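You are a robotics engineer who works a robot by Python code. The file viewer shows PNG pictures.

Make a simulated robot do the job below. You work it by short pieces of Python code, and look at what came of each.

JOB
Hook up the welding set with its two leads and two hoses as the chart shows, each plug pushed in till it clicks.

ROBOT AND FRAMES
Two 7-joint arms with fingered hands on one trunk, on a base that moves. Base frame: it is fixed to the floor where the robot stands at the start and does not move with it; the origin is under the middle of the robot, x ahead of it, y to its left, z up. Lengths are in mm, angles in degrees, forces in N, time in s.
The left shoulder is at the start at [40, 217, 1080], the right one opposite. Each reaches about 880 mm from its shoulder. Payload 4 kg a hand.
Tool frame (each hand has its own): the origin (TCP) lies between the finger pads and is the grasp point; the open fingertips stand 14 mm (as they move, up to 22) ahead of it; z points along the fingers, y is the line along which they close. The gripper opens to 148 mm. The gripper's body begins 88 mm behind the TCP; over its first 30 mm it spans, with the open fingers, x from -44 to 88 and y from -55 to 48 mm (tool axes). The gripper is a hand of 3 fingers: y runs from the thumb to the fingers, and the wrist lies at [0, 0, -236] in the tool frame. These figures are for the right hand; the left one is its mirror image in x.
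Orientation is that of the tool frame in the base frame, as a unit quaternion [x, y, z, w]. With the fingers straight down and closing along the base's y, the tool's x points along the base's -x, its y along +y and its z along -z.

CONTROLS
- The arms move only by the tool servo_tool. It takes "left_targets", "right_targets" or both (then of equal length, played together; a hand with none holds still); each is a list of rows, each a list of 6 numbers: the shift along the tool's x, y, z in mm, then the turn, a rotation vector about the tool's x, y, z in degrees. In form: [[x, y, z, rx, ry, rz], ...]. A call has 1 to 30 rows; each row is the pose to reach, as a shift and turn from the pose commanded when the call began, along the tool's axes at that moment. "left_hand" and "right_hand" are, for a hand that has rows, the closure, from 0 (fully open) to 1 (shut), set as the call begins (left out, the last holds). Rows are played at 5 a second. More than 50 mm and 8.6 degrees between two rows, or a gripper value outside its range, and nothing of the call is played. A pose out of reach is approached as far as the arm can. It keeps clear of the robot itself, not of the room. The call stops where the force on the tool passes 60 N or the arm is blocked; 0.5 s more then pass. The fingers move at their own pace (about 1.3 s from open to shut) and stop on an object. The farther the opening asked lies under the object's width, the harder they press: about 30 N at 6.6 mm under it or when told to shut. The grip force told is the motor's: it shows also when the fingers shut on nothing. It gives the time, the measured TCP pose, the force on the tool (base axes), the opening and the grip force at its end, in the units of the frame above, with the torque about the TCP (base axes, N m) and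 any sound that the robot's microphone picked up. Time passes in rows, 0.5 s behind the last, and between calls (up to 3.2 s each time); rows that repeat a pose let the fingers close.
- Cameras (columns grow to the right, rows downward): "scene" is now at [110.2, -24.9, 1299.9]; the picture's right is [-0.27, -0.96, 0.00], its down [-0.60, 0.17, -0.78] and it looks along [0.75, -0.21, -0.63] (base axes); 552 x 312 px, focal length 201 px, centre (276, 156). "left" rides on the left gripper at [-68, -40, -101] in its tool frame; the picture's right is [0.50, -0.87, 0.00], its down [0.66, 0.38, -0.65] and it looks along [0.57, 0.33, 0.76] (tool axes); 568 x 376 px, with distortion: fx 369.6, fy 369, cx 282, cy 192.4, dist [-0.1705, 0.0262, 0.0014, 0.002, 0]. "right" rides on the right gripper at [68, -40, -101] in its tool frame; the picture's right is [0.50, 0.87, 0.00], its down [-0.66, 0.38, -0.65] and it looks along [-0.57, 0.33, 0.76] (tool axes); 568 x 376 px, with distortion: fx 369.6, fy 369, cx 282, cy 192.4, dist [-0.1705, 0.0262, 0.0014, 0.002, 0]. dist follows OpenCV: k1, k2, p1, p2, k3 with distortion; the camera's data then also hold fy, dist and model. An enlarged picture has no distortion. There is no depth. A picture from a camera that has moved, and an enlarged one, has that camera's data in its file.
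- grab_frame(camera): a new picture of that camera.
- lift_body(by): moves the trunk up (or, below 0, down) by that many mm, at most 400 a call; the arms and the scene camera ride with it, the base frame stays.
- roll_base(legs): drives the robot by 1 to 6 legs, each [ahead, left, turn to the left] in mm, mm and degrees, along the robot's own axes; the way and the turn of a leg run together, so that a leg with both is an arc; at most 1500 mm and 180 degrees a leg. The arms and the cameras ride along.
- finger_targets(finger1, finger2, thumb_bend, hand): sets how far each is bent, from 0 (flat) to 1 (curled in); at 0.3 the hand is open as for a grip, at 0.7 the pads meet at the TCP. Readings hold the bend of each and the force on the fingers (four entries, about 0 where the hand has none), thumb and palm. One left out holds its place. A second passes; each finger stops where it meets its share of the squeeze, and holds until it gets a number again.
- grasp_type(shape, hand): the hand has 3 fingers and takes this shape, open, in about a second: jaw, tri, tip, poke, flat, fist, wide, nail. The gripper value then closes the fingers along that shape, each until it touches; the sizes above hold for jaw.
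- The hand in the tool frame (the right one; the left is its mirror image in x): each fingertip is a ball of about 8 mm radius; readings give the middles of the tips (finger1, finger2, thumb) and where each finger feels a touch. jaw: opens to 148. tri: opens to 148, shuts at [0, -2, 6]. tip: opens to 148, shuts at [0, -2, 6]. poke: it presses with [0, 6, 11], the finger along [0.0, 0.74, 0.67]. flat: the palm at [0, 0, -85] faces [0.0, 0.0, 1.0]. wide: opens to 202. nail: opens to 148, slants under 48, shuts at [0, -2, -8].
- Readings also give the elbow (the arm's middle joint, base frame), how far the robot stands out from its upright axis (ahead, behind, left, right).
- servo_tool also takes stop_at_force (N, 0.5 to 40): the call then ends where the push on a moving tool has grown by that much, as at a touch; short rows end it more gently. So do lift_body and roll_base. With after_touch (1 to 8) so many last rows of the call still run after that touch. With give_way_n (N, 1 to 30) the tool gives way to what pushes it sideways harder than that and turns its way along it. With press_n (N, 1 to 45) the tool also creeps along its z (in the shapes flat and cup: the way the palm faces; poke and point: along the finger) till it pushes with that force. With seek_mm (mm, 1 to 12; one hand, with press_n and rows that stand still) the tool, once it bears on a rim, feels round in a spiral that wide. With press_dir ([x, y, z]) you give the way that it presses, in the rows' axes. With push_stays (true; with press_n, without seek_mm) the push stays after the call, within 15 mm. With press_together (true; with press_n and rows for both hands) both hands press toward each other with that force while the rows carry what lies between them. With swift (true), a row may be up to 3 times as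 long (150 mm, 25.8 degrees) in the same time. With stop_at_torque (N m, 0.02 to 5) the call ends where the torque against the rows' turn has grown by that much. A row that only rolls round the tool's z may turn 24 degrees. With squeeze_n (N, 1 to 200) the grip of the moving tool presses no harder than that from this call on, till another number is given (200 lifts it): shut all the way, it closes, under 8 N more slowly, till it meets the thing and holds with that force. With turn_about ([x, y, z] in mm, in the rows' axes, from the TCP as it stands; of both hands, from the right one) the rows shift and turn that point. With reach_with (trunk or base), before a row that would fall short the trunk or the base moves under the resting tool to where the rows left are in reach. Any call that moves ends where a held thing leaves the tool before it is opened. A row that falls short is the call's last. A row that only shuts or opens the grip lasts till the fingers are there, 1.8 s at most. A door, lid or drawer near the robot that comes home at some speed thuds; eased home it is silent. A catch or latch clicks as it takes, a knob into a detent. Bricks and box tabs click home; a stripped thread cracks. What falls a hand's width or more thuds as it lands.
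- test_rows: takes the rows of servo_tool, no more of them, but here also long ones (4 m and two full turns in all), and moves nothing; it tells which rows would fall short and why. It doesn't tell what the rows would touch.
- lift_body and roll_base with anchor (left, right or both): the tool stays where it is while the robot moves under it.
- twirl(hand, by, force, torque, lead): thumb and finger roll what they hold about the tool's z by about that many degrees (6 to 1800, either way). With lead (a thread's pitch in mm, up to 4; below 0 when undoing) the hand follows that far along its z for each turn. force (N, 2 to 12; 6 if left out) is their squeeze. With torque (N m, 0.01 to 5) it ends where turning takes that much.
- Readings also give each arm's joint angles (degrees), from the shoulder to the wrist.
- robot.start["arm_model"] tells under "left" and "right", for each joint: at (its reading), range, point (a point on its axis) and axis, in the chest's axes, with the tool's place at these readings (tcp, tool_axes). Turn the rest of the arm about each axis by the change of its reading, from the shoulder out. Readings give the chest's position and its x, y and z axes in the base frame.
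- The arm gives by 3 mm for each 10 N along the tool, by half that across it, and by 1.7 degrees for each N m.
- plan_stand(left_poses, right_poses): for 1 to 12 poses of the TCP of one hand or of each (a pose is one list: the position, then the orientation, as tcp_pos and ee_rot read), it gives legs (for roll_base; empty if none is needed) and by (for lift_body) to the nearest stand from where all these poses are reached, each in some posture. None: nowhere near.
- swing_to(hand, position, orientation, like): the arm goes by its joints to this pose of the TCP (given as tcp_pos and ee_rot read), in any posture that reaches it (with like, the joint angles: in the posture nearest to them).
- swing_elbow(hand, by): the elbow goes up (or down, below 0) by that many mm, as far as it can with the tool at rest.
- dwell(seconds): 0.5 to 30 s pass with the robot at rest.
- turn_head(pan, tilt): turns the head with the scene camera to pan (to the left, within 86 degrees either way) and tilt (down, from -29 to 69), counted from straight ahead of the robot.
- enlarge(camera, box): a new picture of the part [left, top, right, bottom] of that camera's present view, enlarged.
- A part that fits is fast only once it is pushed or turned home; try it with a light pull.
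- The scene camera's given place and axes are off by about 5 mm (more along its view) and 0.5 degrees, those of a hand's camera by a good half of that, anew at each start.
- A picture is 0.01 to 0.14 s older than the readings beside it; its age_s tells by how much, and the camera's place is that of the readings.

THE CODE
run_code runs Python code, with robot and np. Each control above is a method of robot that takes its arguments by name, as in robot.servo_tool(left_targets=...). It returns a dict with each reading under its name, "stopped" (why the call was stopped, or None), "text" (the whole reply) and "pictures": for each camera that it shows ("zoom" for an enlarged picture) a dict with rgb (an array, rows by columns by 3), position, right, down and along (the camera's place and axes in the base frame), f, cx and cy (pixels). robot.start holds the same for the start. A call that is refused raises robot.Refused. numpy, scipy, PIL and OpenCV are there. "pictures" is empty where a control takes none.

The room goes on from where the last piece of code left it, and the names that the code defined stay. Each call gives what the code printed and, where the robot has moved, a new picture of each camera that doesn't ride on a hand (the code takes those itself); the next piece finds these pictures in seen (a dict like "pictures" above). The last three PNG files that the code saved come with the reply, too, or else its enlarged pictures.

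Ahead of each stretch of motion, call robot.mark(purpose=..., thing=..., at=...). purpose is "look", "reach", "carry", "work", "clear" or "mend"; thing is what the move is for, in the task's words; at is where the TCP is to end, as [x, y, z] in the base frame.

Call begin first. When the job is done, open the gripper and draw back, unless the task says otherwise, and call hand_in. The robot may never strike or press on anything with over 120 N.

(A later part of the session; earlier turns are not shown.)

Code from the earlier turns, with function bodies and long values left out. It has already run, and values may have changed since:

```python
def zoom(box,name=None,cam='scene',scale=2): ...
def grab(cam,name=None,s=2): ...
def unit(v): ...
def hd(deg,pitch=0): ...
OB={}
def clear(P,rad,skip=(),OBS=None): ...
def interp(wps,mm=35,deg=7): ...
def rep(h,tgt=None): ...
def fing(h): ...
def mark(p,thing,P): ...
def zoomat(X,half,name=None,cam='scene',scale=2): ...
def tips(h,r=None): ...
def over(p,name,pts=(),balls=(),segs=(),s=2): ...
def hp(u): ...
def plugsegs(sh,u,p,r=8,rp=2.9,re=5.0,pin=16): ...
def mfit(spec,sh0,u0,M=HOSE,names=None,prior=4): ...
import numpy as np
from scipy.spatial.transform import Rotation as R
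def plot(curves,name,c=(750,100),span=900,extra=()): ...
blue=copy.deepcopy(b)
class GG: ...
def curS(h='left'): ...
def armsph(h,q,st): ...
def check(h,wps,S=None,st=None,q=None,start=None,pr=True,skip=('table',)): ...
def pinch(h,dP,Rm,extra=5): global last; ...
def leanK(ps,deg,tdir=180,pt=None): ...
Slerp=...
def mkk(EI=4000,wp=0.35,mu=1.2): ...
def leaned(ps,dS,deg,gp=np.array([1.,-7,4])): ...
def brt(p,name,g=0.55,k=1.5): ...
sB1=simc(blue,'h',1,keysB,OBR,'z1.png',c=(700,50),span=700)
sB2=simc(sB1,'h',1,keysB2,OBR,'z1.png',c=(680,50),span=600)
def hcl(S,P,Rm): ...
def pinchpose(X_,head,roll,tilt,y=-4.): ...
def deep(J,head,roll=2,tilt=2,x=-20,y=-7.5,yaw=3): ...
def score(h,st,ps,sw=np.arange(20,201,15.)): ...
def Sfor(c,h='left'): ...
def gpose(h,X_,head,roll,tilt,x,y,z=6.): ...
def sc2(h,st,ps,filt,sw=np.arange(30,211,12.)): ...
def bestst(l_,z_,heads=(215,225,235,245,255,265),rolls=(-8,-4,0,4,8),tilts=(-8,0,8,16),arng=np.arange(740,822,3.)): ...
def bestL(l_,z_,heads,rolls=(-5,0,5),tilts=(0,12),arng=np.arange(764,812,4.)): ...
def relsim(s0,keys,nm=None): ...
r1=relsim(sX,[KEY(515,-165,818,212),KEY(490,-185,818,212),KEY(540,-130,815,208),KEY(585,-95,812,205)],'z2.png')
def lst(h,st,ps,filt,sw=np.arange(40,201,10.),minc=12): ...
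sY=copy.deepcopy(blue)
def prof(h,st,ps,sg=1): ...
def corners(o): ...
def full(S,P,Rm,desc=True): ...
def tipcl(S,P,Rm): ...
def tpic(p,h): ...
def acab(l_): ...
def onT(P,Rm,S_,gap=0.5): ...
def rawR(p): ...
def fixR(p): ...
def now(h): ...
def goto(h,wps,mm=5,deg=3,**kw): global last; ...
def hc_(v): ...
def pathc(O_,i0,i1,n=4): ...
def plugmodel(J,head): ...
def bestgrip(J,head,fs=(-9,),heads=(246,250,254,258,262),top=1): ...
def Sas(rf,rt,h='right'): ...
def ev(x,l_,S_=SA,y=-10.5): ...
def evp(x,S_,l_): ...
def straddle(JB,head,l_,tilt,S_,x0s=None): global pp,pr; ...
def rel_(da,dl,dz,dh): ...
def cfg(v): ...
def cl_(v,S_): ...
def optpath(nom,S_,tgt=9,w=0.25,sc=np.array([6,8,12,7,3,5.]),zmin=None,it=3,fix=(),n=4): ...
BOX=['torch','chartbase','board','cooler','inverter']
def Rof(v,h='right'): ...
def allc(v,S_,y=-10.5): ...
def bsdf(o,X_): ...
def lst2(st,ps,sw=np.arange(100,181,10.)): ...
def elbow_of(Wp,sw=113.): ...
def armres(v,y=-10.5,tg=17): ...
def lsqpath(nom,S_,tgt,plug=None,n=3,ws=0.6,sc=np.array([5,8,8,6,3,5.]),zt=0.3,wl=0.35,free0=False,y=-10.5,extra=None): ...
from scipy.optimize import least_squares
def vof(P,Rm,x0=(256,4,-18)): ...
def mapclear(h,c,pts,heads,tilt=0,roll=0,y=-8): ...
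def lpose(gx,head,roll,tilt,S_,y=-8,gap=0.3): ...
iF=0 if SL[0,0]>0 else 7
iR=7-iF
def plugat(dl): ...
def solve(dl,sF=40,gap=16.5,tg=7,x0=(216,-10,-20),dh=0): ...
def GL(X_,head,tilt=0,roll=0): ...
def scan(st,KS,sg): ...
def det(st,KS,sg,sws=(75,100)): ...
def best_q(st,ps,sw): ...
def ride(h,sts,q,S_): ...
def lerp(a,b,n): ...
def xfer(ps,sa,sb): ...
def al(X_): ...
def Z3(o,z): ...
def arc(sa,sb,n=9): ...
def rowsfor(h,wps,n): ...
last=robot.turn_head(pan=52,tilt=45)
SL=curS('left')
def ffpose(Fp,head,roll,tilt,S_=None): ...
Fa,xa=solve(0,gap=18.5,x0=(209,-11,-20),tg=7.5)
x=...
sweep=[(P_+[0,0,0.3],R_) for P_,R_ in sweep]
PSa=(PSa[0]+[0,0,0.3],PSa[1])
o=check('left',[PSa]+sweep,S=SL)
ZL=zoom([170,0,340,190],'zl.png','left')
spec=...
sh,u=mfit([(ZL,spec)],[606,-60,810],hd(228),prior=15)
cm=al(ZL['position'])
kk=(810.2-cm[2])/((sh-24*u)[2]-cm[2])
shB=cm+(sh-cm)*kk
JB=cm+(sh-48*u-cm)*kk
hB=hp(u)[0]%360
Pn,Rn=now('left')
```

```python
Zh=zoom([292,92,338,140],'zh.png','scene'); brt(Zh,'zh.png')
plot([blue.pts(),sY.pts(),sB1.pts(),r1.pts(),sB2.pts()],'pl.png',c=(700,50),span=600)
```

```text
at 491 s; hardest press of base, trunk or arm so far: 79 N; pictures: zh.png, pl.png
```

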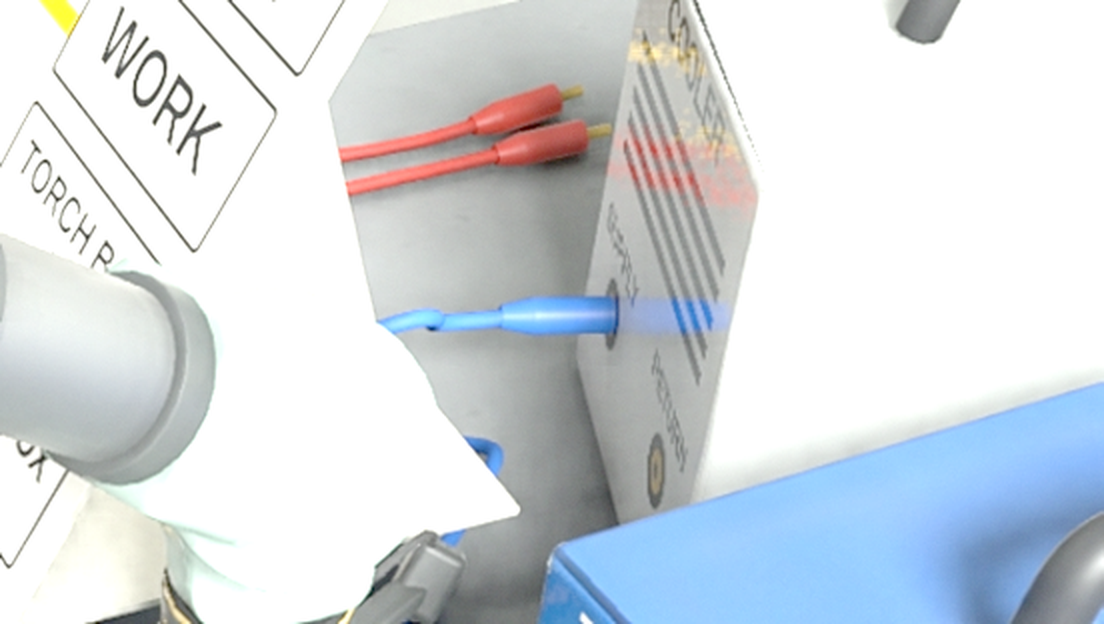

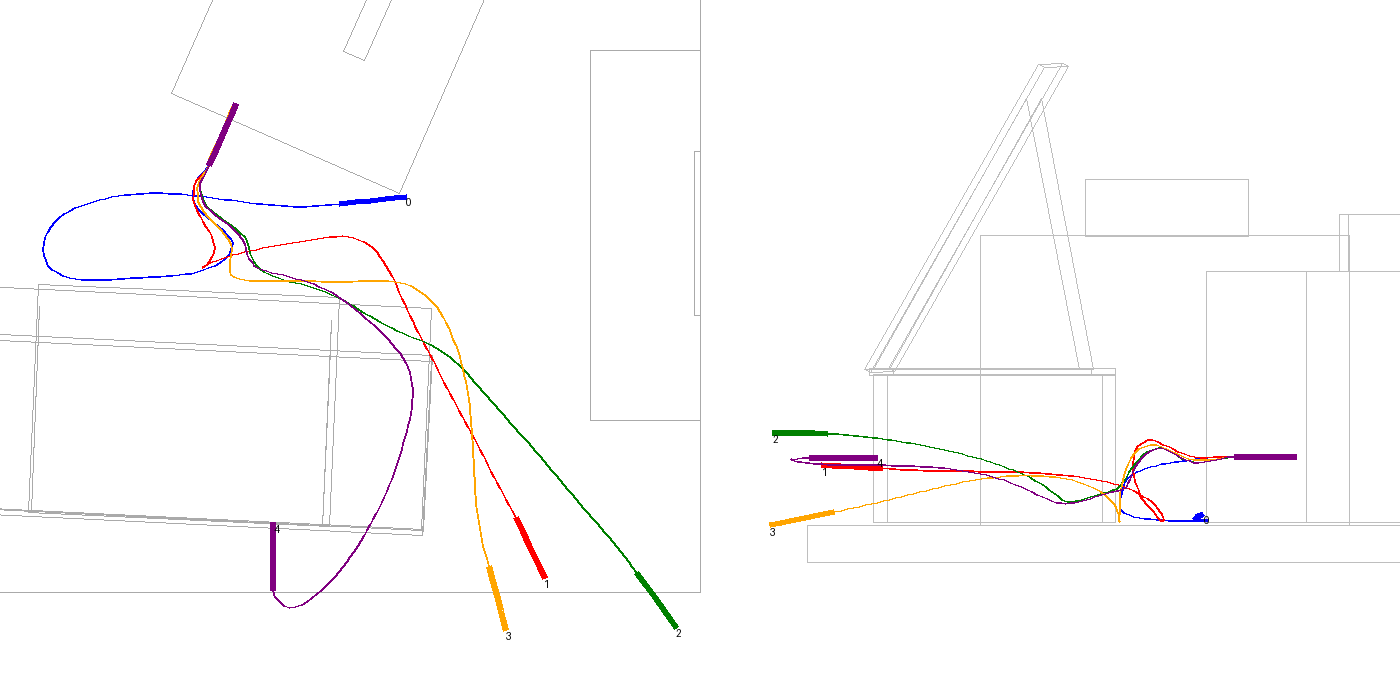

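```python
SGL=Sas(11.5,21,'left'); print(SGL[[0,7,14]].round(1))
shB=np.array([608.6,-58.7,810.3]); hB=228.8; JB=shB-48*hd(hB)
def closepose(s_,y=-5.5,tg=5.5,dh=-2):
    g=JB+s_*hd(hB)
    def mk(x):
        P,Rm=gpose('left',g,x[0],x[1],x[2],0,y); return onT(P,Rm,SL,0.2)
    def f(x):
        P,Rm=mk(x); W=P+SL[:,:3]@Rm.T; c=np.min([bsdf(OB[k],W) for k in BOX],axis=0)-SL[:,3]
        Wc=P+SGL[[0,7,14],:3]@Rm.T
        return np.r_[np.clip(tg-c,0,None)*3,(Wc[:,2]-810.3)*0.5,(x[0]-hB-dh)*0.25]
    s=least_squares(f,[hB,-5,-8]); P,Rm=mk(s.x); W=P+SL[:,:3]@Rm.T; Wc=P+SGL[[0,7,14],:3]@Rm.T
    print(s_,s.x.round(1),clear(W,SL[:,3],skip=('table',)),'open h',(W[[iF,iR,14],2]-810.3).round(1),'closed h',(Wc[[1,0,2],2]-810.3).round(1))
    return P,Rm
for s_ in (22,26,30,34): ps=closepose(s_)
```

```text
[[-10.    5.8   6.    8. ]
 [ 10.    5.8   6.    8. ]
 [  0.  -21.    6.    8. ]]
22 [233.3  -7.8 -17.9] (5.4, 'chartbase', 21) open h [ 0.2 13.   0.2] closed h [1.9 8.  1.3]
26 [236.7  -6.8 -16.2] (5.5, 'chartbase', 21) open h [ 0.2 11.8  0.2] closed h [1.7 7.2 1.3]
30 [233.3  -6.2 -15.1] (5.5, 'chartbase', 21) open h [ 0.2 10.9  0.2] closed h [1.5 6.7 1.2]
34 [234.4  -5.3 -13.6] (5.5, 'chartbase', 21) open h [0.2 9.8 0.2] closed h [1.3 6.  1.2]
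at 491 s; hardest press of base, trunk or arm so far: 79 N; pictures: none, as the robot has not moved
```

```python
def closepose(s_,y=-5.5,tg=5.5,head=229):
    g=JB+s_*hd(hB)
    def mk(x):
        P,Rm=gpose('left',g,head,x[0],x[1],0,y); return P+[0,0,x[2]],Rm
    def f(x):
        P,Rm=mk(x); W=P+SL[:,:3]@Rm.T; c=np.min([bsdf(OB[k],W) for k in BOX],axis=0)-SL[:,3]
        return np.r_[np.clip(tg-c,0,None)*3,(W[[iF,14],2]-810.5)*2,x[1]*0.02]
    s=least_squares(f,[-9,-22,5]); P,Rm=mk(s.x); W=P+SL[:,:3]@Rm.T; Wc=P+SGL[[0,7,14],:3]@Rm.T
    pp_,pr_=plugmodel(JB,hB); gaps=(np.linalg.norm(W[[iF,iR,14]][:,None]-pp_[None],axis=2)-8-pr_).min(1)
    print(s_,head,s.x.round(1),clear(W,SL[:,3],skip=('table',)),'open h',(W[[iF,iR,14],2]-810.3).round(1),'closed h',(Wc[[1,0,2],2]-810.3).round(1),'gaps',gaps.round(1),'s',((Wc[[1,0,2]]-JB)@hd(hB)).round(1))
    return P,Rm
for s_ in (19,23):
    for head in (210,218,226,234): ps=closepose(s_,head=head)
```

```text
19 210 [ -9.4 -20.8   4. ] (5.5, 'chartbase', 21) open h [ 0.2 15.1  0.2] closed h [2.3 9.3 1.4] gaps [9.3 5.7 2.4] s [24.1  6.8 23.9]
19 218 [ -9.  -20.1   3.8] (5.5, 'chartbase', 21) open h [ 0.2 14.6  0.2] closed h [2.2 9.  1.4] gaps [7.1 6.9 3.1] s [26.   7.8 21.9]
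19 226 [ -8.7 -19.5   3.7] (5.5, 'chartbase', 21) open h [ 0.2 14.2  0.2] closed h [2.1 8.7 1.4] gaps [4.3 8.6 3.4] s [27.8  9.1 19.7]
19 234 [ -7.7 -19.3   3.7] (5.5, 'inverter', 31) open h [-0.1 13.8  0.5] closed h [1.9 8.5 1.6] gaps [ 1.3 10.1  3.4] s [29.4 10.6 17.6]
23 210 [ -8.5 -19.2   3.7] (5.5, 'chartbase', 21) open h [ 0.2 13.9  0.2] closed h [2.1 8.6 1.4] gaps [9.3 4.  2.5] s [28.2 10.7 27.9]
23 218 [ -8.2 -18.6   3.6] (5.5, 'chartbase', 21) open h [ 0.2 13.5  0.2] closed h [2.  8.3 1.4] gaps [7.  5.5 3.2] s [30.1 11.7 25.9]
23 226 [ -7.9 -18.1   3.5] (5.5, 'chartbase', 21) open h [ 0.2 13.1  0.2] closed h [1.9 8.1 1.3] gaps [4.2 7.2 3.4] s [31.9 13.  23.8]
23 234 [ -7.6 -17.5   3.4] (5.5, 'chartbase', 21) open h [ 0.2 12.8  0.2] closed h [1.9 7.8 1.3] gaps [1.1 8.8 3.4] s [33.5 14.5 21.6]
at 491 s; hardest press of base, trunk or arm so far: 79 N; pictures: none, as the robot has not moved
```

```python
PC=closepose(19,head=220,tg=6)
P0_,R0_=now('left'); tipc=np.array([0,0,6.])
def blend(A,B,ft,fr,dz=0,off=0):
    Rm=Slerp([0,1],R.from_matrix([A[1],B[1]]))(fr).as_matrix(); pt=SL[[iF,14],:3].mean(0)
    X_=(A[0]+A[1]@pt)*(1-ft)+(B[0]+B[1]@pt)*ft+hd(hB-90)*off+[0,0,dz]; return X_-Rm@pt,Rm
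WP=[blend((P0_,R0_),PC,0.12,0.35,1.0,1.5),blend((P0_,R0_),PC,0.55,0.8,1.0,1.0),PC]
pp_,pr_=plugmodel(JB,hB); pp_=np.vstack([pp_,shB+np.outer([5,10,15],hd(hB))]); pr_=np.r_[pr_,3,3,3]
for P_,R_ in [(P0_,R0_)]+interp([(P0_,R0_)]+WP,5,2):
    W=P_+SL[:,:3]@R_.T; print(clear(W,SL[:,3],skip=('table',)),(W[[iF,iR,14],2]-810.3).round(1),(np.linalg.norm(W[[iF,iR,14]][:,None]-pp_[None],axis=2)-8-pr_).min(1).round(1))
o=check('left',WP,S=SL)
```

```text
19 220 [ -9.1 -20.2   3.9] (6.0, 'chartbase', 21) open h [ 0.2 14.7  0.2] closed h [2.2 9.  1.4] gaps [6.5 7.4 3.2] s [26.5  8.1 21.3]
(9.3, 'chartbase', 21) [1.6 5.  1.2] [10.1 -1.1 10.1]
(10.4, 'chartbase', 21) [1.8 6.2 1.5] [ 9.5 -0.6  9.5]
(11.7, 'chartbase', 21) [1.9 7.4 1.8] [ 8.9 -0.3  8.9]
(13.1, 'chartbase', 21) [2.1 8.6 2. ] [8.6 0.3 8.3]
(14.5, 'chartbase', 21) [2.3 9.8 2.3] [8.3 0.9 7.8]
(14.4, 'chartbase', 21) [ 2.1 10.6  2.2] [7.2 1.3 7. ]
(14.4, 'chartbase', 21) [ 2.  11.5  2.1] [6.8 1.7 6.6]
(14.4, 'chartbase', 21) [ 1.9 12.4  2. ] [7.2 2.1 6.2]
(14.4, 'chartbase', 21) [ 1.8 13.3  1.9] [6.  2.6 5.8]
(14.4, 'chartbase', 21) [ 1.7 14.1  1.8] [5.  3.3 5.5]
(12.3, 'chartbase', 21) [ 1.3 14.3  1.4] [4.6 4.  4.9]
(10.2, 'chartbase', 21) [ 0.9 14.4  1. ] [5.1 5.2 4.4]
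(8.1, 'chartbase', 21) [ 0.6 14.5  0.6] [5.8 6.3 3.8]
(6.0, 'chartbase', 21) [ 0.2 14.7  0.2] [6.5 7.4 3.2]
check {'err': 0.2, 'arm': (20.6, 'inverter', 12, 5), 'hand': (6.0, 'chartbase', 21, 5), 'marg': 11} [  75.   53. -119.   66.   83.  -49.  160.] sw 124
at 491 s; hardest press of base, trunk or arm so far: 79 N; pictures: none, as the robot has not moved
```

```python
mark('reach','blue hose plug',PC[0])
goto('left',WP,mm=4,deg=2,stop_at_force=5,squeeze_n=15)
print(np.round(tips('left'),1).tolist())
ZL=zoom([200,60,370,250],'zl.png','left')
```

```text
left stop stopped in row 14 (left hand): the force on the tool changed by as much as was asked; the commanded pose now lies on the row's line, as far along as the tool got t 494.6 P [623.7 -37.8 818.8] F [ 0.9 -0.   2.4] T [0. 0. 0.] q [  75.   53. -119.   66.   83.  -49.  160.] sw 123 elbow [ 369. -149. 1218.] 
  >> left_touch: [-, [23.1, 9.3, 14.7], -]
  >> left joints allow a turn about the tool's z of: [330.0, -10.0]
  >> hardest press of base, trunk or arm so far: 79 N
  >> stops so far: 2
  >> stopped in row 14 (left hand): the force on the tool changed by as much as was asked; the commanded pose now lies on the row's line, as far along as the tool got
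left tips [[-22.4, 12.9, 5.7], [20.8, 13.4, 5.2], [0.8, -25.2, 6.6]] bend [0.6, 0.61, 0.6] ff [0.0, 2.4, 0.0, 0.0, 0.1, 0.1] w 37.7 gf 0.1
[[633.2, -13.5, 822.9], [600.4, -38.0, 808.9], [640.4, -55.2, 808.7]]
at 495 s; hardest press of base, trunk or arm so far: 79 N; pictures: scene, zl.png
```

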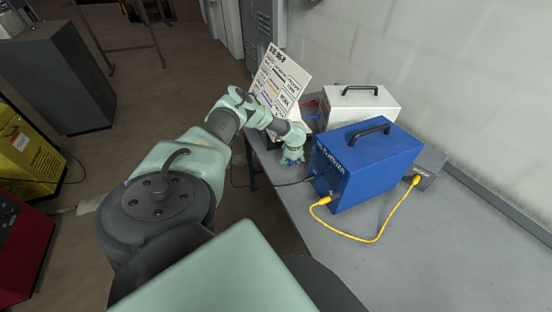

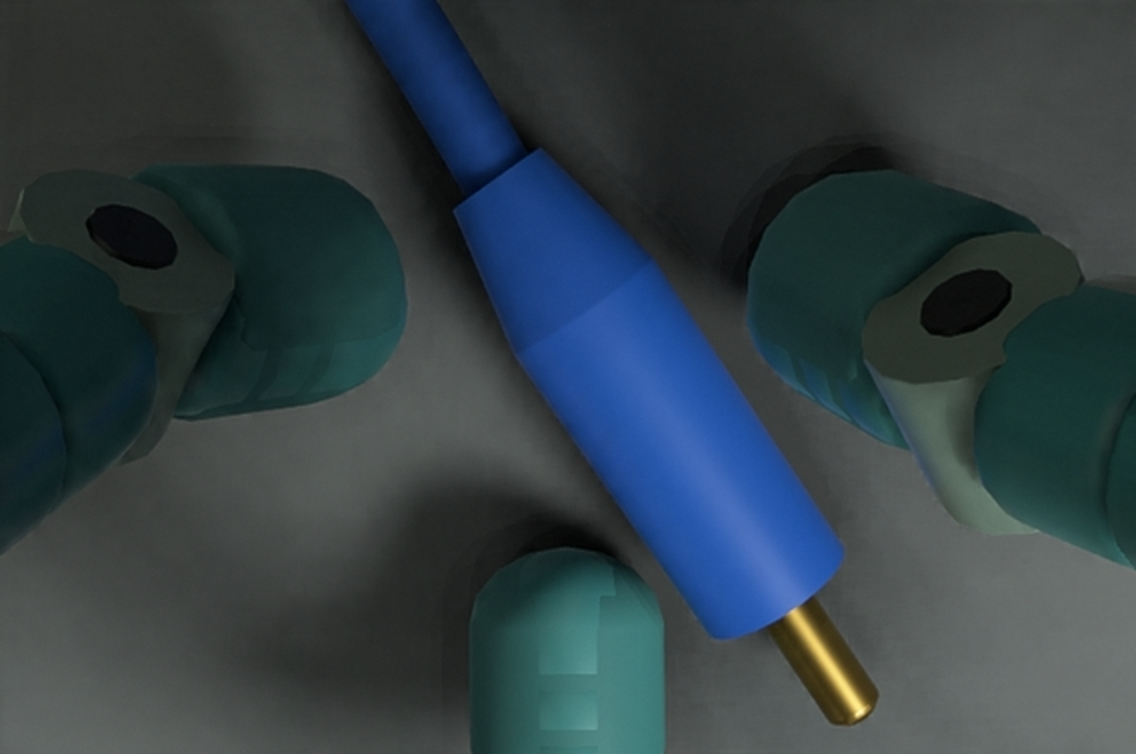

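```python
spec={'side':[(560,425),(630,527),(690,612),(690,320),(760,426),(820,517)],'ring':[(516,355),(654,260)],'sh':[(712,636),(745,637),(828,581),(844,550)],'rear':[(453,210),(541,149)],'pin':[(790,655),(820,700),(835,625),(865,672)],'tiprim':[(845,726),(876,706)]}
sh,u=mfit([(ZL,spec)],shB,hd(hB),prior=8); J_=sh-48*u; print('J',J_)
Pn,Rn=now('left'); print(Pn,'tool J',Rn.T@(J_-Pn),'sh',Rn.T@(sh-Pn))
Wc=Pn+SGL[[1*7,0,14],:3]@Rn.T; print('closed s',((Wc-J_)@u).round(1),'h',(Wc[:,2]-(J_+np.outer((Wc-J_)@u,u))[:,2]).round(1),'lat',((Wc-J_)@hd(hp(u)[0]-90)).round(1))
```

```text
fit res [0.0, 0.1, 0.0, 0.2, 0.3, 0.4, 0.0, 0.3, 0.2, 0.1, 0.2, 0.3, 0.2, 0.3, 0.5, 0.4, 0.0, 0.2, 0.0, 0.1] sd [0.3 0.1 0.6 0.  0. ]
sh [608.7 -58.5 810.4] (229.4, 4.5) moved [0.1 0.2 0.1]
J [639.8 -22.2 806.6]
[623.  -37.9 820.4] tool J [-17.   -1.   20.8] sh [25.9 -7.9  0.3]
closed s [29.4 11.6 24.4] h [ 3.5 11.5  3.2] lat [ 10.7   6.7 -17.4]
at 495 s; hardest press of base, trunk or arm so far: 79 N; pictures: none, as the robot has not moved
```

```python
pt=Pn+Rn@SL[[iF,14],:3].mean(0); ax=unit(Rn@(SL[iF,:3]-SL[14,:3])); best=None
for sg in (1,-1):
    Q=R.from_rotvec(ax*np.radians(1.3*sg)).as_matrix(); P1=pt+Q@(Pn-pt)-3*hd(hB)+[0,0,-1.0]; R1m=Q@Rn
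    c=clear(P1+SL[:,:3]@R1m.T,SL[:,3],skip=('table',)); print(sg,c)
    if best is None or c[0]>best[0]: best=(c[0],P1,R1m)
if best[0]>4:
    goto('left',[best[1:]],mm=1.7,hold=1)
    last=robot.finger_targets(finger2=0.76,thumb_bend=0.76,hand='left'); rep('left'); fing('left')
    print(np.round(tips('left'),1).tolist())
    ZL=zoom([200,60,370,250],'zl.png','left')
```

```text
1 (3.1, 'chartbase', 21)
-1 (8.1, 'chartbase', 21)
left stop None t 495.6 P [624.6 -36.1 820.5] F [-0.4 -1.7  5.6] T [-0.1  0.1  0. ] q [  75.   53. -119.   67.   81.  -49.  162.] sw 124 elbow [ 372. -151. 1219.] 
  >> left_touch: [-, [23.5, 7.9, 14.5], -]
  >> left joints allow a turn about the tool's z of: [330.0, -10.0]
  >> hardest press of base, trunk or arm so far: 79 N
  >> stops so far: 2
left tips [[-22.4, 12.9, 5.7], [23.4, 13.1, 5.8], [0.8, -25.2, 6.6]] bend [0.6, 0.6, 0.6] ff [0.0, 6.4, 0.0, 0.0, 0.0, 0.0] w 37.3 gf 0.1
left stop None t 497.0 P [627.2 -37.3 820.2] F [ 2.7 -1.   3.9] T [-0.   0.1 -0. ] q [  75.   53. -119.   67.   80.  -49.  163.] sw 124 elbow [ 372. -151. 1219.] 
  >> left_mean force: [-0.35, -1.72, 4.49]
  >> left_touch: [-, [18.6, 11.7, 10.2], [2.0, -0.6, 5.7]]
  >> right_mean force: [0.01, 0.11, 0.1]
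  >> hardest press of base, trunk or arm so far: 79 N
  >> stops so far: 2
left tips [[-22.4, 12.9, 5.7], [18.4, 17.2, 7.8], [0.2, -4.8, 3.4]] bend [0.6, 0.61, 0.71] ff [0.0, 12.1, 0.0, 0.1, 7.4, 0.0] w 14.4 gf 9.8
[[636.7, -13.0, 824.9], [603.8, -32.1, 809.2], [630.7, -39.8, 816.2]]
at 497 s; hardest press of base, trunk or arm so far: 79 N; pictures: scene, zl.png
```

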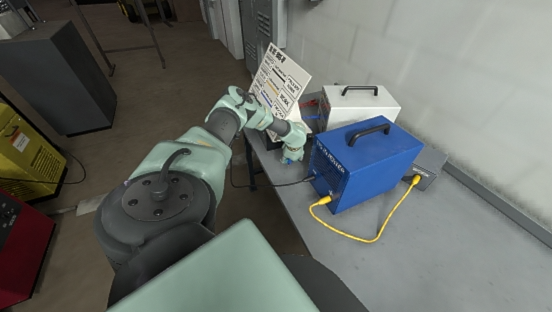

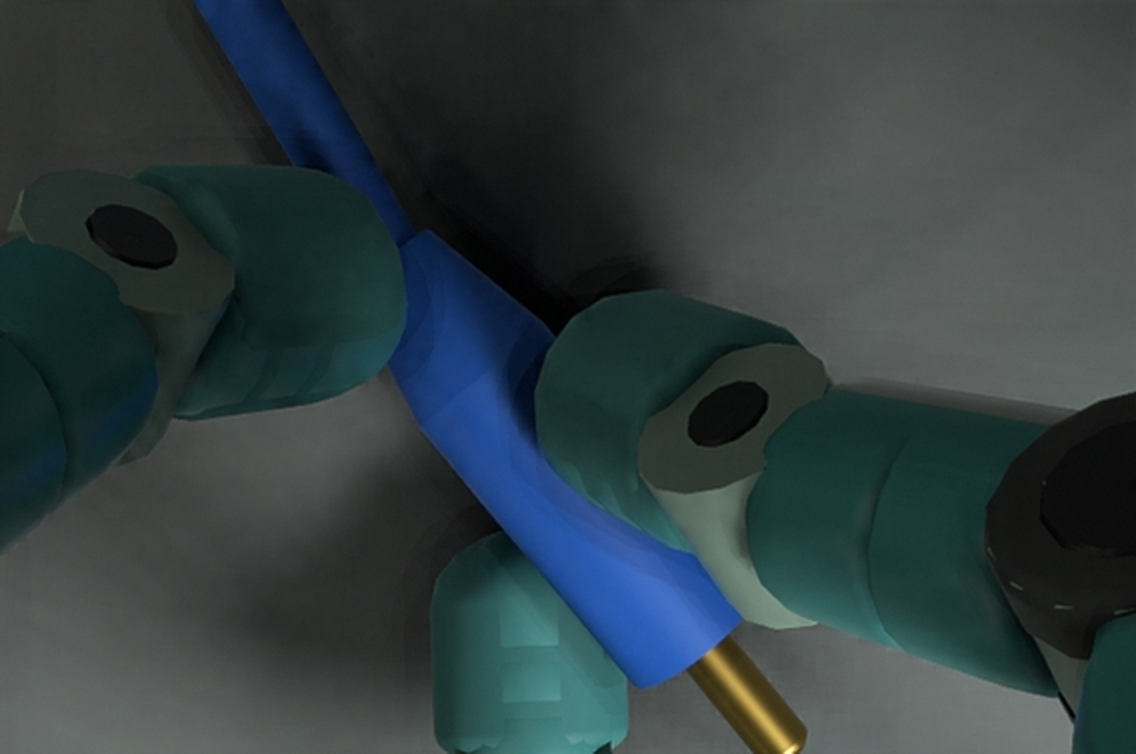

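```python
mark('mend','blue hose plug: seat the pinch',now('left')[0])
last=robot.finger_targets(thumb_bend=0.625,hand='left'); fing('left'); print(last['left_contact_force'])
print(np.round(tips('left'),1).tolist())
ZL=zoom([200,60,370,250],'zl.png','left')
```

```text
left tips [[-22.4, 12.9, 5.7], [16.4, 16.4, 5.9], [0.7, -19.6, 3.3]] bend [0.6, 0.62, 0.61] ff [0.0, 2.6, 0.0, 0.0, 0.0, 0.0] w 25.7 gf 1.4
[-1.3, -1.2, 2.5]
[[633.0, -12.6, 824.4], [601.9, -31.9, 811.1], [636.2, -50.9, 813.3]]
at 498 s; hardest press of base, trunk or arm so far: 79 N; pictures: scene, zl.png
```

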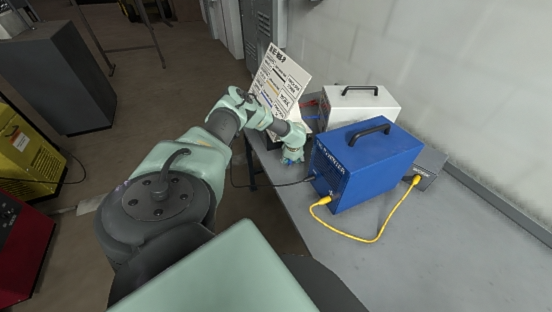

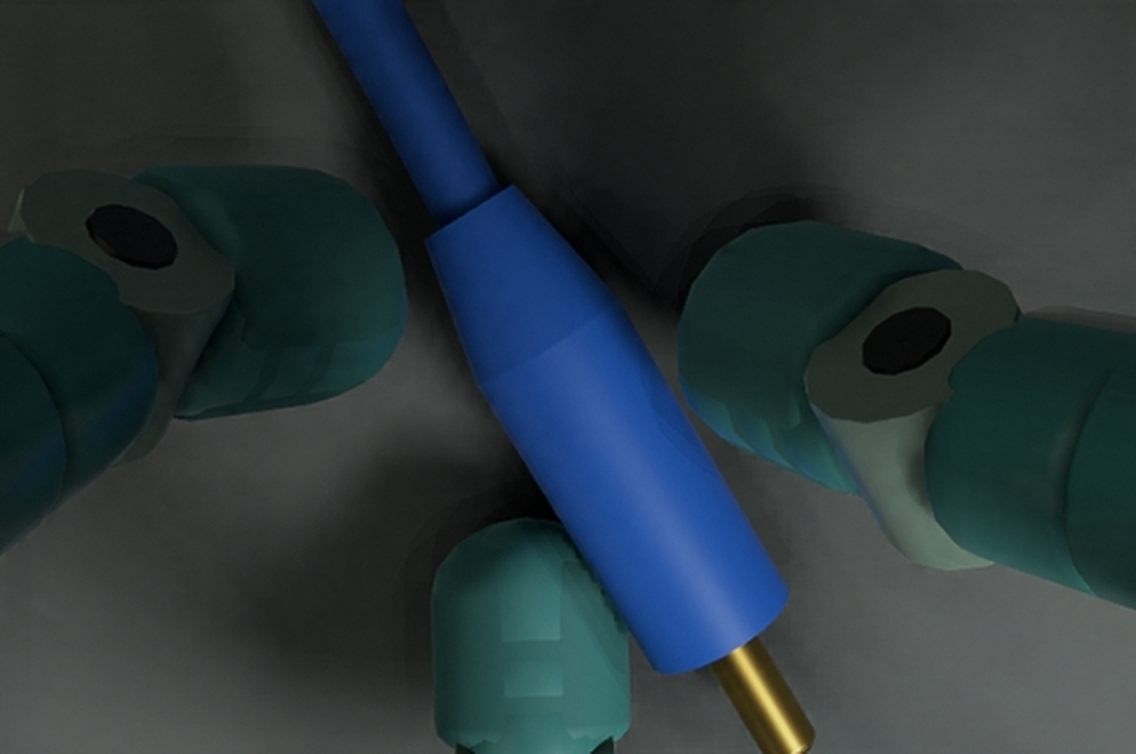

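```python
Pn,Rn=now('left'); Tt=np.array(last['left_fingertips']); Wt=Pn+Tt@Rn.T; print(Wt.round(1))
dv=unit((Wt[2]-Wt[1])*[1,1,0]); Lh=np.linalg.norm(Wt[2]-Wt[1]); angd=np.degrees((Wt[2,2]-Wt[1,2])/Lh); print(angd)
P1,R1m=leanK((Pn,Rn),angd,np.degrees(np.arctan2(dv[1],dv[0])),pt=Wt[1]); P1=P1+[0,0,0.0]
print((P1+Tt@R1m.T).round(1),clear(P1+SL[:,:3]@R1m.T,SL[:,3],skip=('table',)))
o=check('left',[(P1,R1m)],S=SL)
if o['hand'][0]>4 and o['arm'][0]>6 and o['marg']>3:
    goto('left',[(P1,R1m)],deg=1.5,squeeze_n=20)
    last=robot.finger_targets(finger2=0.76,hand='left'); fing('left'); print(last['left_contact_force'],last.get('left_touch'))
    print(np.round(tips('left'),1).tolist())
    ZL=zoom([200,60,370,250],'zl.png','left')
```

```text
[[633.7 -12.1 824.7]
 [602.5 -31.4 811.5]
 [637.  -50.3 813.6]]
3.0652461032710008
[[634.3 -12.4 823.7]
 [602.5 -31.4 811.5]
 [637.  -50.4 811.5]] (5.7, 'inverter', 31)
check {'err': 0.0, 'arm': (5.7, 'inverter', 12, 0), 'hand': (5.7, 'inverter', 31, 0), 'marg': 10} [  75.   50. -120.   64.   83.  -52.  162.] sw 124
at 498 s; hardest press of base, trunk or arm so far: 79 N; pictures: none, as the robot has not moved
```

```python
P1,R1m=leanK((Pn,Rn),1.3,np.degrees(np.arctan2(dv[1],dv[0])),pt=Wt[1]); P1=P1+[0,0,-0.9]
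print((P1+Tt@R1m.T).round(1))
o=check('left',[(P1,R1m)],S=SL)
if o['hand'][0]>4 and o['arm'][0]>7 and o['marg']>3:
    goto('left',[(P1,R1m)],deg=1.5,squeeze_n=24)
    last=robot.finger_targets(finger2=0.76,hand='left'); fing('left'); print(last['left_contact_force'],last.get('left_touch'))
    print(np.round(tips('left'),1).tolist())
    ZL=zoom([200,60,370,250],'zl.png','left')
```

```text
[[633.9 -12.2 823.4]
 [602.5 -31.4 810.6]
 [637.  -50.3 811.8]]
check {'err': 0.3, 'arm': (12.5, 'inverter', 12, 0), 'hand': (10.1, 'chartbase', 21, 0), 'marg': 10} [  74.   51. -119.   65.   82.  -50.  162.] sw 124
left stop None t 498.9 P [624.7 -35.1 818.1] F [-0.7 -1.2  5. ] T [-0.   0.1  0.1] q [  75.   52. -119.   66.   80.  -50.  164.] sw 124 elbow [ 372. -154. 1218.] 
  >> left_touch: [-, [17.7, 11.7, 16.2], [4.8, -22.9, 14.4]]
  >> left joints allow a turn about the tool's z of: [330.0, -10.0]
  >> hardest press of base, trunk or arm so far: 79 N
  >> stops so far: 2
left tips [[-22.4, 12.9, 5.7], [16.1, 16.4, 6.1], [-0.1, -20.9, 5.1]] bend [0.6, 0.62, 0.62] ff [0.0, 4.2, 0.1, 0.0, 0.3, 0.1] w 26.5 gf 1.8
left tips [[-22.4, 12.9, 5.7], [7.9, 5.1, 5.2], [-0.1, -20.9, 5.1]] bend [0.6, 0.69, 0.62] ff [0.1, 5.2, 0.0, 0.0, 9.9, 0.1] w 26.3 gf 7.6
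[0.0, -0.4, 4.3] [None, [8.2, 0.3, 5.9], [3.3, -18.0, 10.5]]
[[633.5, -11.2, 823.4], [615.7, -34.2, 811.9], [638.3, -49.2, 810.1]]
at 500 s; hardest press of base, trunk or arm so far: 79 N; pictures: scene, zl.png
```

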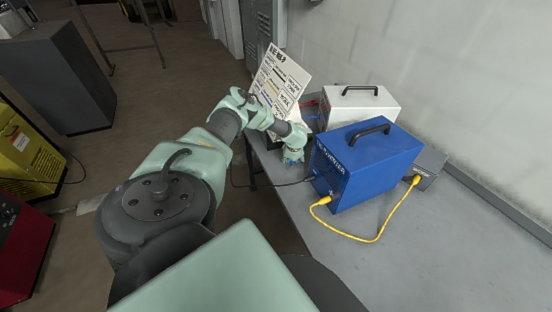

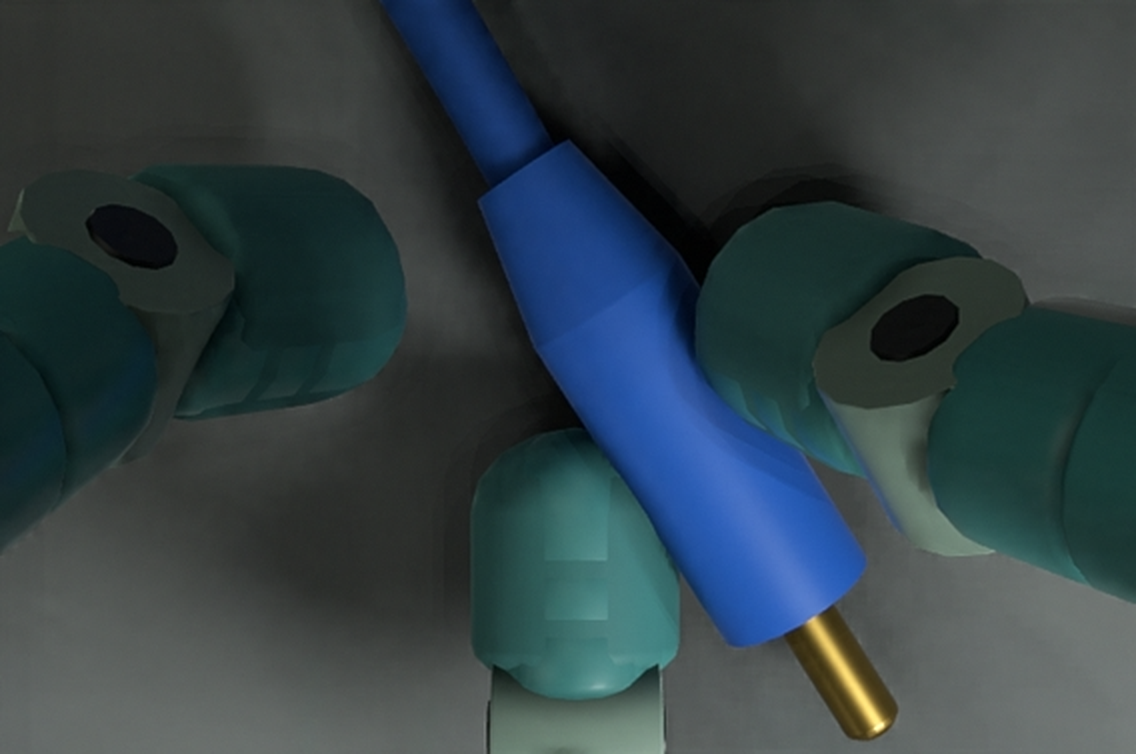

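```python
spec={'side':[(570,400),(690,583),(715,620),(825,490),(855,540)],'ring':[(537,350),(680,256)],'sh':[(731,645),(765,644),(850,594),(866,562)],'rear':[(478,201),(568,140)],'pin':[(805,667),(835,712),(852,636),(884,686)],'tiprim':[(862,740),(895,721)]}
sh,u=mfit([(ZL,spec)],shB,hd(hB),prior=8); J_=sh-48*u; print('J',J_)
Pn,Rn=now('left'); shT=Rn.T@(sh-Pn); uT=Rn.T@u; print(Pn,'tool J',shT-48*uT,'sh',shT)
Tt=np.array(last['left_fingertips']); Wt=Pn+Tt@Rn.T; print('s',((Wt-J_)@u).round(1),'h',(Wt[:,2]-(J_+np.outer((Wt-J_)@u,u))[:,2]).round(1),'lat',((Wt-J_)@hd(hp(u)[0]-90)).round(1))
SP=curS('left'); SP[[4,11,18],3]+=2
def vofL(P,Rm,x0=(220,-9,-20)):
    s=least_squares(lambda x:R.from_matrix(gpose('left',(0,0,0),*x,0,0)[1].T@Rm).as_rotvec()*57,x0); return s.x
xv=vofL(Pn,Rn); print(xv)
pm=Tt[1:].mean(0); M0=Pn+Rn@pm
def dpose(X_,head,tilt,dzT=0.):
    "pinch midpoint at X_; roll so that thumb and front finger are level"
    from scipy.optimize import brentq
    def mk(roll): return gpose('left',X_,head,roll,tilt,*pm)
    roll=brentq(lambda r_:(mk(r_)[1]@(Tt[1]-Tt[2]))[2]-dzT,-30,30); return mk(roll)
DR=[dpose(M0+hd(230)*k+[0,0,0.6],hh,tl,dz_) for k,hh,tl,dz_ in ((15,220,-16.5,1.3),(35,220,-10,0.8),(55,219,-3,0.3),(80,217,2,0))]
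for P_,R_ in interp([(Pn,Rn)]+DR,8,3):
    W=P_+SP[:,:3]@R_.T; print(P_.round(0),clear(W,SP[:,3],skip=('table',)),(W[[7,0,14],2]).round(1))
o=check('left',DR,S=SP)
```

```text
fit res [0.1, 0.3, 0.4, 0.2, 0.3, 0.1, 0.1, 0.4, 0.1, 0.2, 0.5, 0.3, 0.2, 0.1, 0.2, 0.2, 0.2, 0.2, 0.3] sd [0.3 0.1 0.6 0.  0. ]
sh [610.7 -59.3 811.4] (228.2, 4.7) moved [ 2.1 -0.6  1.1]
J [642.5 -23.6 807.4]
[623.7 -36.9 820. ] tool J [-17.2  -4.4  19.3] sh [25.4 -9.9 -2.2]
s [-0.5 27.5 23.4] h [17.4  3.7  2.2] lat [ 14.3  12.2 -14.6]
[220.7 -10.3 -20.7]
[619. -42. 820.] (12.0, 'chartbase', 21) [813.4 823.8 811.9]
[614. -48. 820.] (13.5, 'chartbase', 21) [813.6 822.8 812.4]
[610. -53. 820.] (14.5, 'chartbase', 21) [813.5 821.5 812.4]
[606. -58. 820.] (15.5, 'chartbase', 21) [813.4 820.2 812.5]
[602. -62. 819.] (16.6, 'chartbase', 21) [813.4 818.9 812.6]
[598. -67. 819.] (17.4, 'chartbase', 21) [813.3 817.4 812.7]
[593. -72. 819.] (18.4, 'chartbase', 21) [813.2 816.  812.8]
[589. -77. 819.] (19.5, 'chartbase', 21) [813.2 814.5 812.9]
[585. -82. 818.] (22.4, 'chartbase', 21) [813.1 813.7 812.9]
[582. -86. 818.] (24.6, 'inverter', 18) [813.1 813.  812.9]
[578. -91. 818.] (24.7, 'inverter', 18) [813.1 812.2 813. ]
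[574. -96. 818.] (25.6, 'inverter', 18) [813.1 811.4 813. ]
check {'err': 0.0, 'arm': (17.5, 'inverter', 12, 0), 'hand': (11.4, 'chartbase', 21, 0), 'marg': 12} [  73.   54. -113.   62.  118.  -64.  136.] sw 120
at 500 s; hardest press of base, trunk or arm so far: 79 N; pictures: none, as the robot has not moved
```

```python
DR=[dpose(M0+hd(230)*k+[0,0,0.2],hh,tl,dz_) for k,hh,tl,dz_ in ((15,220.5,-17,1.3),(35,221,-10,0.8),(55,221,-3,0.3),(76,221,1,0))]
o=check('left',DR,S=SP)
if o['ok'] and o['hand'][0]>8:
    mark('carry','blue hose plug',DR[-1][0])
    goto('left',DR,mm=4,deg=2,stop_at_force=10)
    print(np.round(tips('left'),1).tolist())
    ZL=zoom([200,60,370,250],'zl.png','left')
```

```text
check {'err': 0.3, 'arm': (17.2, 'inverter', 12, 0), 'hand': (11.9, 'chartbase', 21, 0), 'marg': 11} [  73.   54. -113.   62.  117.  -63.  140.] sw 120
left stop None t 505.0 P [576.9 -89.8 815.1] F [2.3 2.4 3.7] T [ 0.1 -0.1  0.1] q [  72.   55. -112.   63.  115.  -63.  141.] sw 119 elbow [ 356. -142. 1214.] 
  >> left_touch: [[-24.6, 8.8, 14.8], [4.3, -2.5, 4.9], [1.2, -17.2, 4.9]]
  >> left joints allow a turn about the tool's z of: [310.0, -40.0]
  >> hardest press of base, trunk or arm so far: 79 N
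  >> stops so far: 2
left tips [[-23.7, 13.6, 6.5], [4.5, 4.0, 3.7], [-0.3, -23.3, 3.5]] bend [0.6, 0.71, 0.6] ff [3.6, 3.9, 0.0, 0.0, 3.9, 0.0] w 28.6 gf 5.3
[[585.9, -64.1, 808.2], [570.9, -89.8, 811.5], [592.3, -107.3, 811.6]]
at 505 s; hardest press of base, trunk or arm so far: 79 N; pictures: scene, zl.png
```

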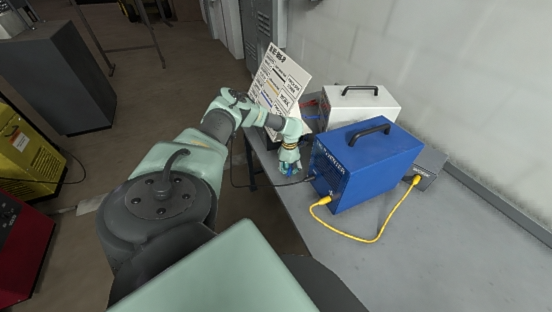

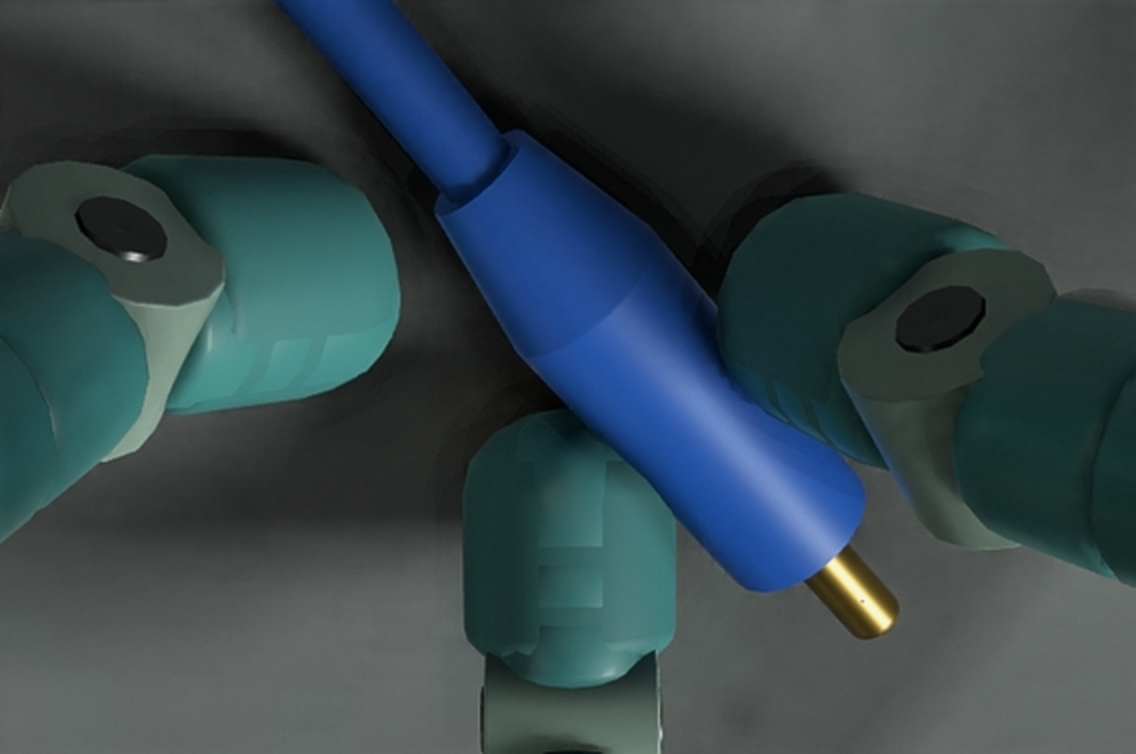

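```python
spec={'side':[(560,393),(680,521),(720,563),(690,275),(835,455),(855,482)],'ring':[(524,356),(655,230)],'sh':[(745,585),(775,591),(850,541),(866,500)],'rear':[(434,207),(520,130)],'pin':[(825,600),(850,630),(862,560),(890,594)],'tiprim':[(868,639),(897,618)]}
Pn,Rn=now('left')
sh,u=mfit([(ZL,spec)],Pn+Rn@np.array([25,-13,6.]),hd(236),prior=8); J_=sh-48*u; print('J',J_)
shT=Rn.T@(sh-Pn); uT=Rn.T@u; print(Pn,'tool J',shT-48*uT,'sh',shT,vofL(Pn,Rn))
Tt=np.array(last['left_fingertips']); Wt=Pn+Tt@Rn.T; print(Wt.round(1)); print('s',((Wt-J_)@u).round(1),'h',(Wt[:,2]-(J_+np.outer((Wt-J_)@u,u))[:,2]).round(1),'lat',((Wt-J_)@hd(hp(u)[0]-90)).round(1))
```

```text
fit res [0.0, 0.1, 0.2, 0.1, 0.4, 0.6, 0.5, 0.4, 0.5, 0.2, 0.0, 0.2, 0.4, 0.2, 0.3, 0.2, 0.0, 0.1, 0.0, 0.4] sd [0.5 0.3 0.6 0.  0. ]
sh [ 565.1 -116.6  810.5] (232.0, 9.6) moved [-0.8  1.2 -0.2]
J [594.3 -79.3 802.6]
[576.3 -91.6 816.4] tool J [-21.8  -2.5  13.4] sh [ 24.8 -11.6   6.2] [220.9  -0.1   1. ]
[[ 585.2  -65.8  809.5]
 [ 570.3  -91.5  812.7]
 [ 591.8 -109.   812.8]]
s [-3.9 25.7 26.3] h [7.5 5.9 5.9] lat [ 15.4  11.4 -16.3]
at 505 s; hardest press of base, trunk or arm so far: 79 N; pictures: none, as the robot has not moved
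```

```python
Zs=zoomat(np.array([578,-98,825.]),24,'zs.png')
over(ZL,'o1.png',segs=plugsegs(sh,u,ZL,8.05,2.9,5,16))
```

```text
at 505 s; hardest press of base, trunk or arm so far: 79 N; pictures: zs.png, o1.png
```

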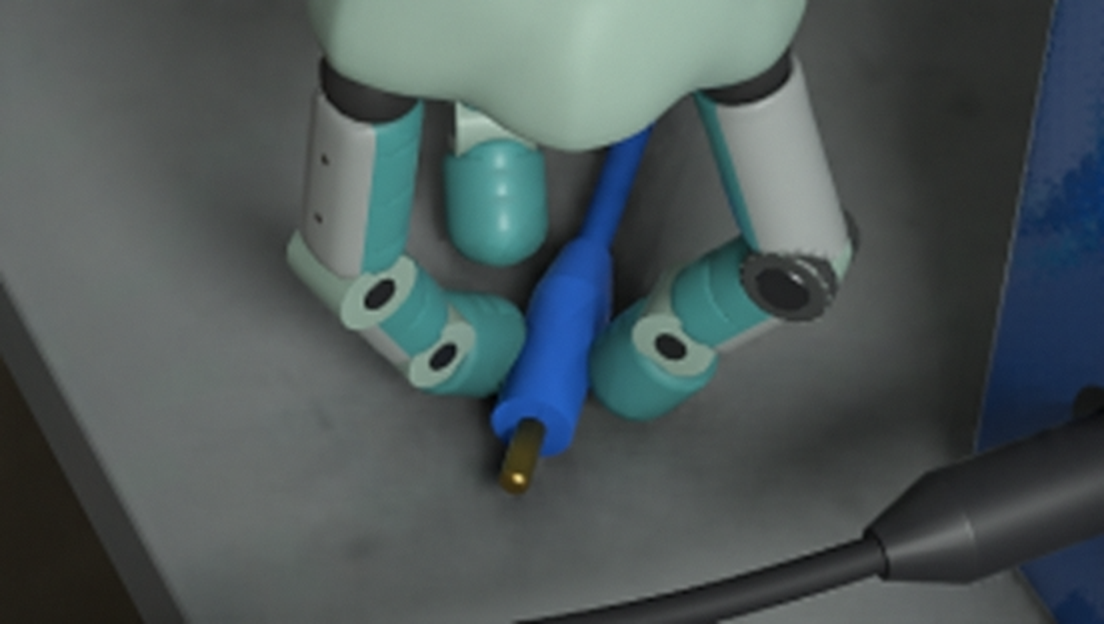

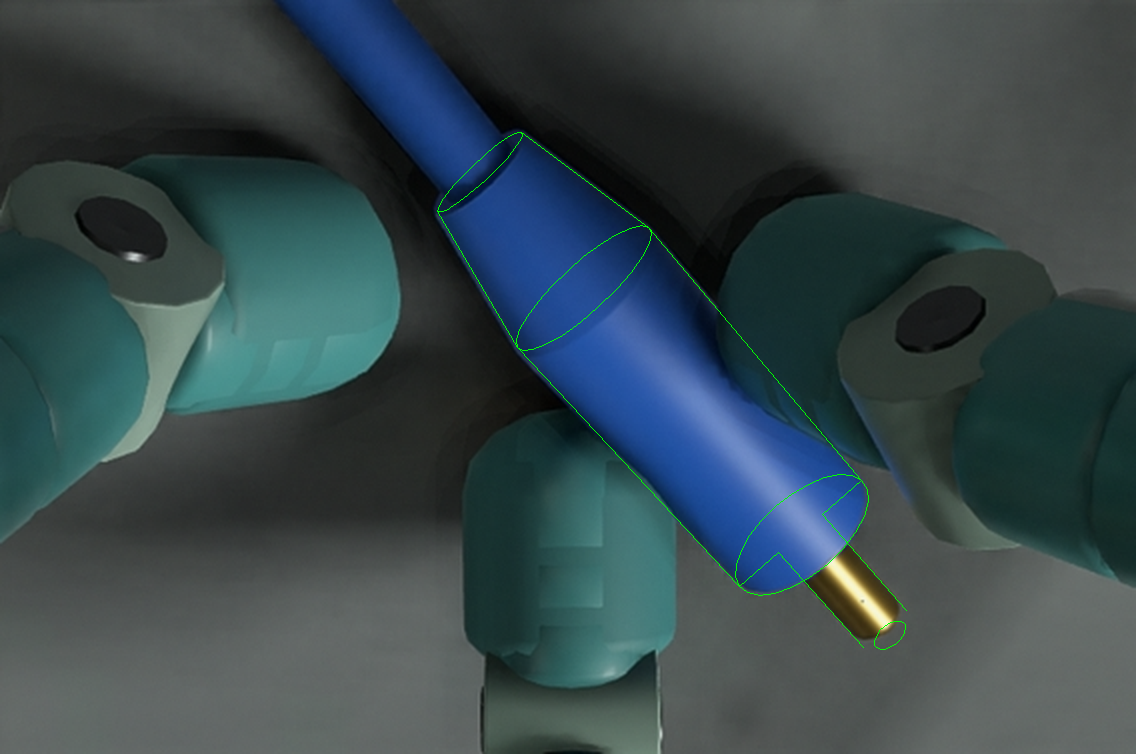

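```python
spec={'side':[(560,393),(680,521),(720,563),(690,275),(835,455),(855,482)],'ring':[(524,356),(655,230),(575,340),(612,310),(640,272)],'sh':[(745,585),(775,591),(808,578),(850,541),(866,500)],'rear':[(434,207),(520,130),(470,201),(502,172)],'pin':[(825,600),(850,630),(862,560),(890,594)],'tiprim':[(868,639),(884,633),(897,618)]}
sh,u=mfit([(ZL,spec)],np.array([567,-114,810.3]),hd(234)+[0,0,-0.05],prior=8,names=['o1.png']); J_=sh-48*u; print('J',J_)
shT=Rn.T@(sh-Pn); uT=Rn.T@u; print('tool J',shT-48*uT,'sh',shT)
print('s',((Wt-J_)@u).round(1),'h',(Wt[:,2]-(J_+np.outer((Wt-J_)@u,u))[:,2]).round(1),'lat',((Wt-J_)@hd(hp(u)[0]-90)).round(1))
```

```text
fit res [0.2, 0.2, 0.2, 0.1, 0.4, 0.6, 0.1, 0.1, 0.1, 0.0, 0.2, 0.3, 0.1, 0.2, 0.3, 0.1, 0.1, 0.0, 0.1, 0.1, 0.3, 0.1, 0.0, 0.1, 0.1, 0.1, 0.0] sd [0.5 0.3 0.6 0.  0. ]
sh [ 565.7 -115.9  810.4] (230.1, 4.1) moved [-1.3 -1.9  0.1]
J [596.5 -79.1 806.9]
tool J [-23.5  -3.8   9. ] sh [ 23.8 -11.4   6.4]
s [-2.8 26.6 26.3] h [2.8 3.9 4. ] lat [ 17.1  12.1 -15.6]
at 505 s; hardest press of base, trunk or arm so far: 79 N; pictures: o1.png
```

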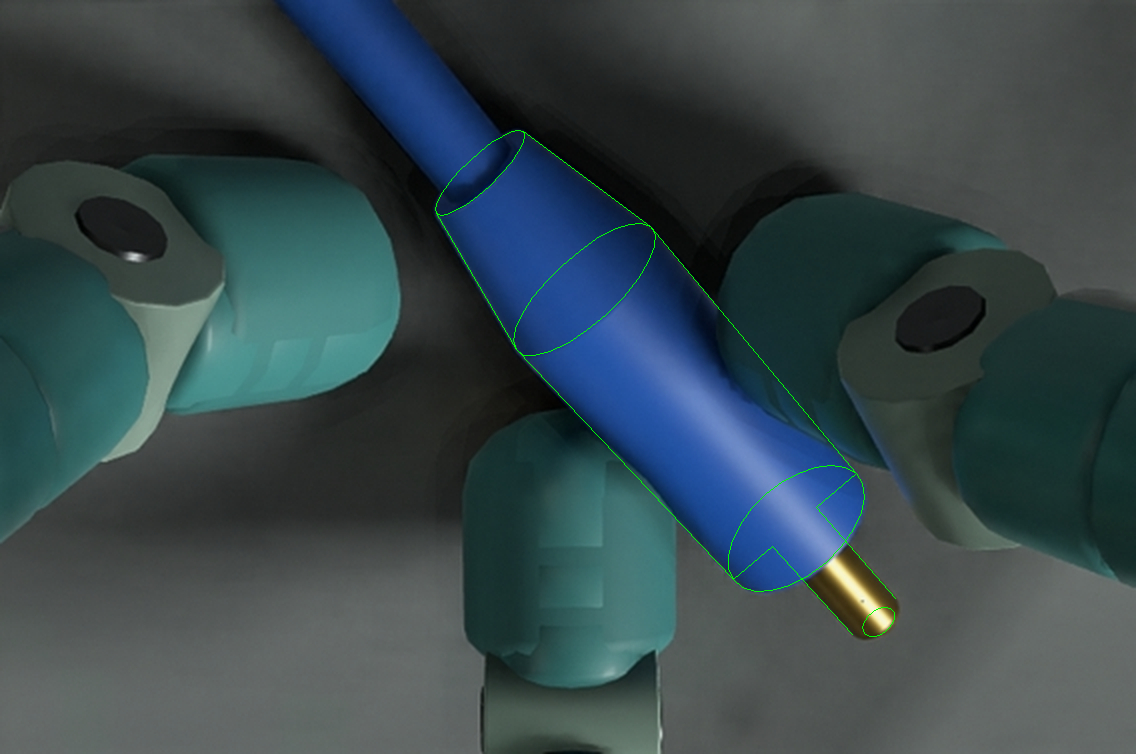

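```python
mark('reach','blue hose plug: firm grip',Pn)
last=robot.finger_targets(finger1=0.76,hand='left'); fing('left'); print(last['left_contact_force'],last.get('left_touch'))
ZL=zoom([200,60,370,250],'zl.png','left')
```

```text
left tips [[-19.7, 12.2, 7.5], [6.5, 7.2, 4.6], [-0.2, -19.1, 6.2]] bend [0.61, 0.7, 0.64] ff [6.2, 6.1, 0.0, 0.0, 6.6, 0.1] w 21.8 gf 9.8
[2.1, 0.3, 5.9] [[-20.2, 9.1, 16.7], [4.7, 0.5, 5.6], [0.8, -13.9, 7.6]]
at 506 s; hardest press of base, trunk or arm so far: 79 N; pictures: scene, zl.png
```

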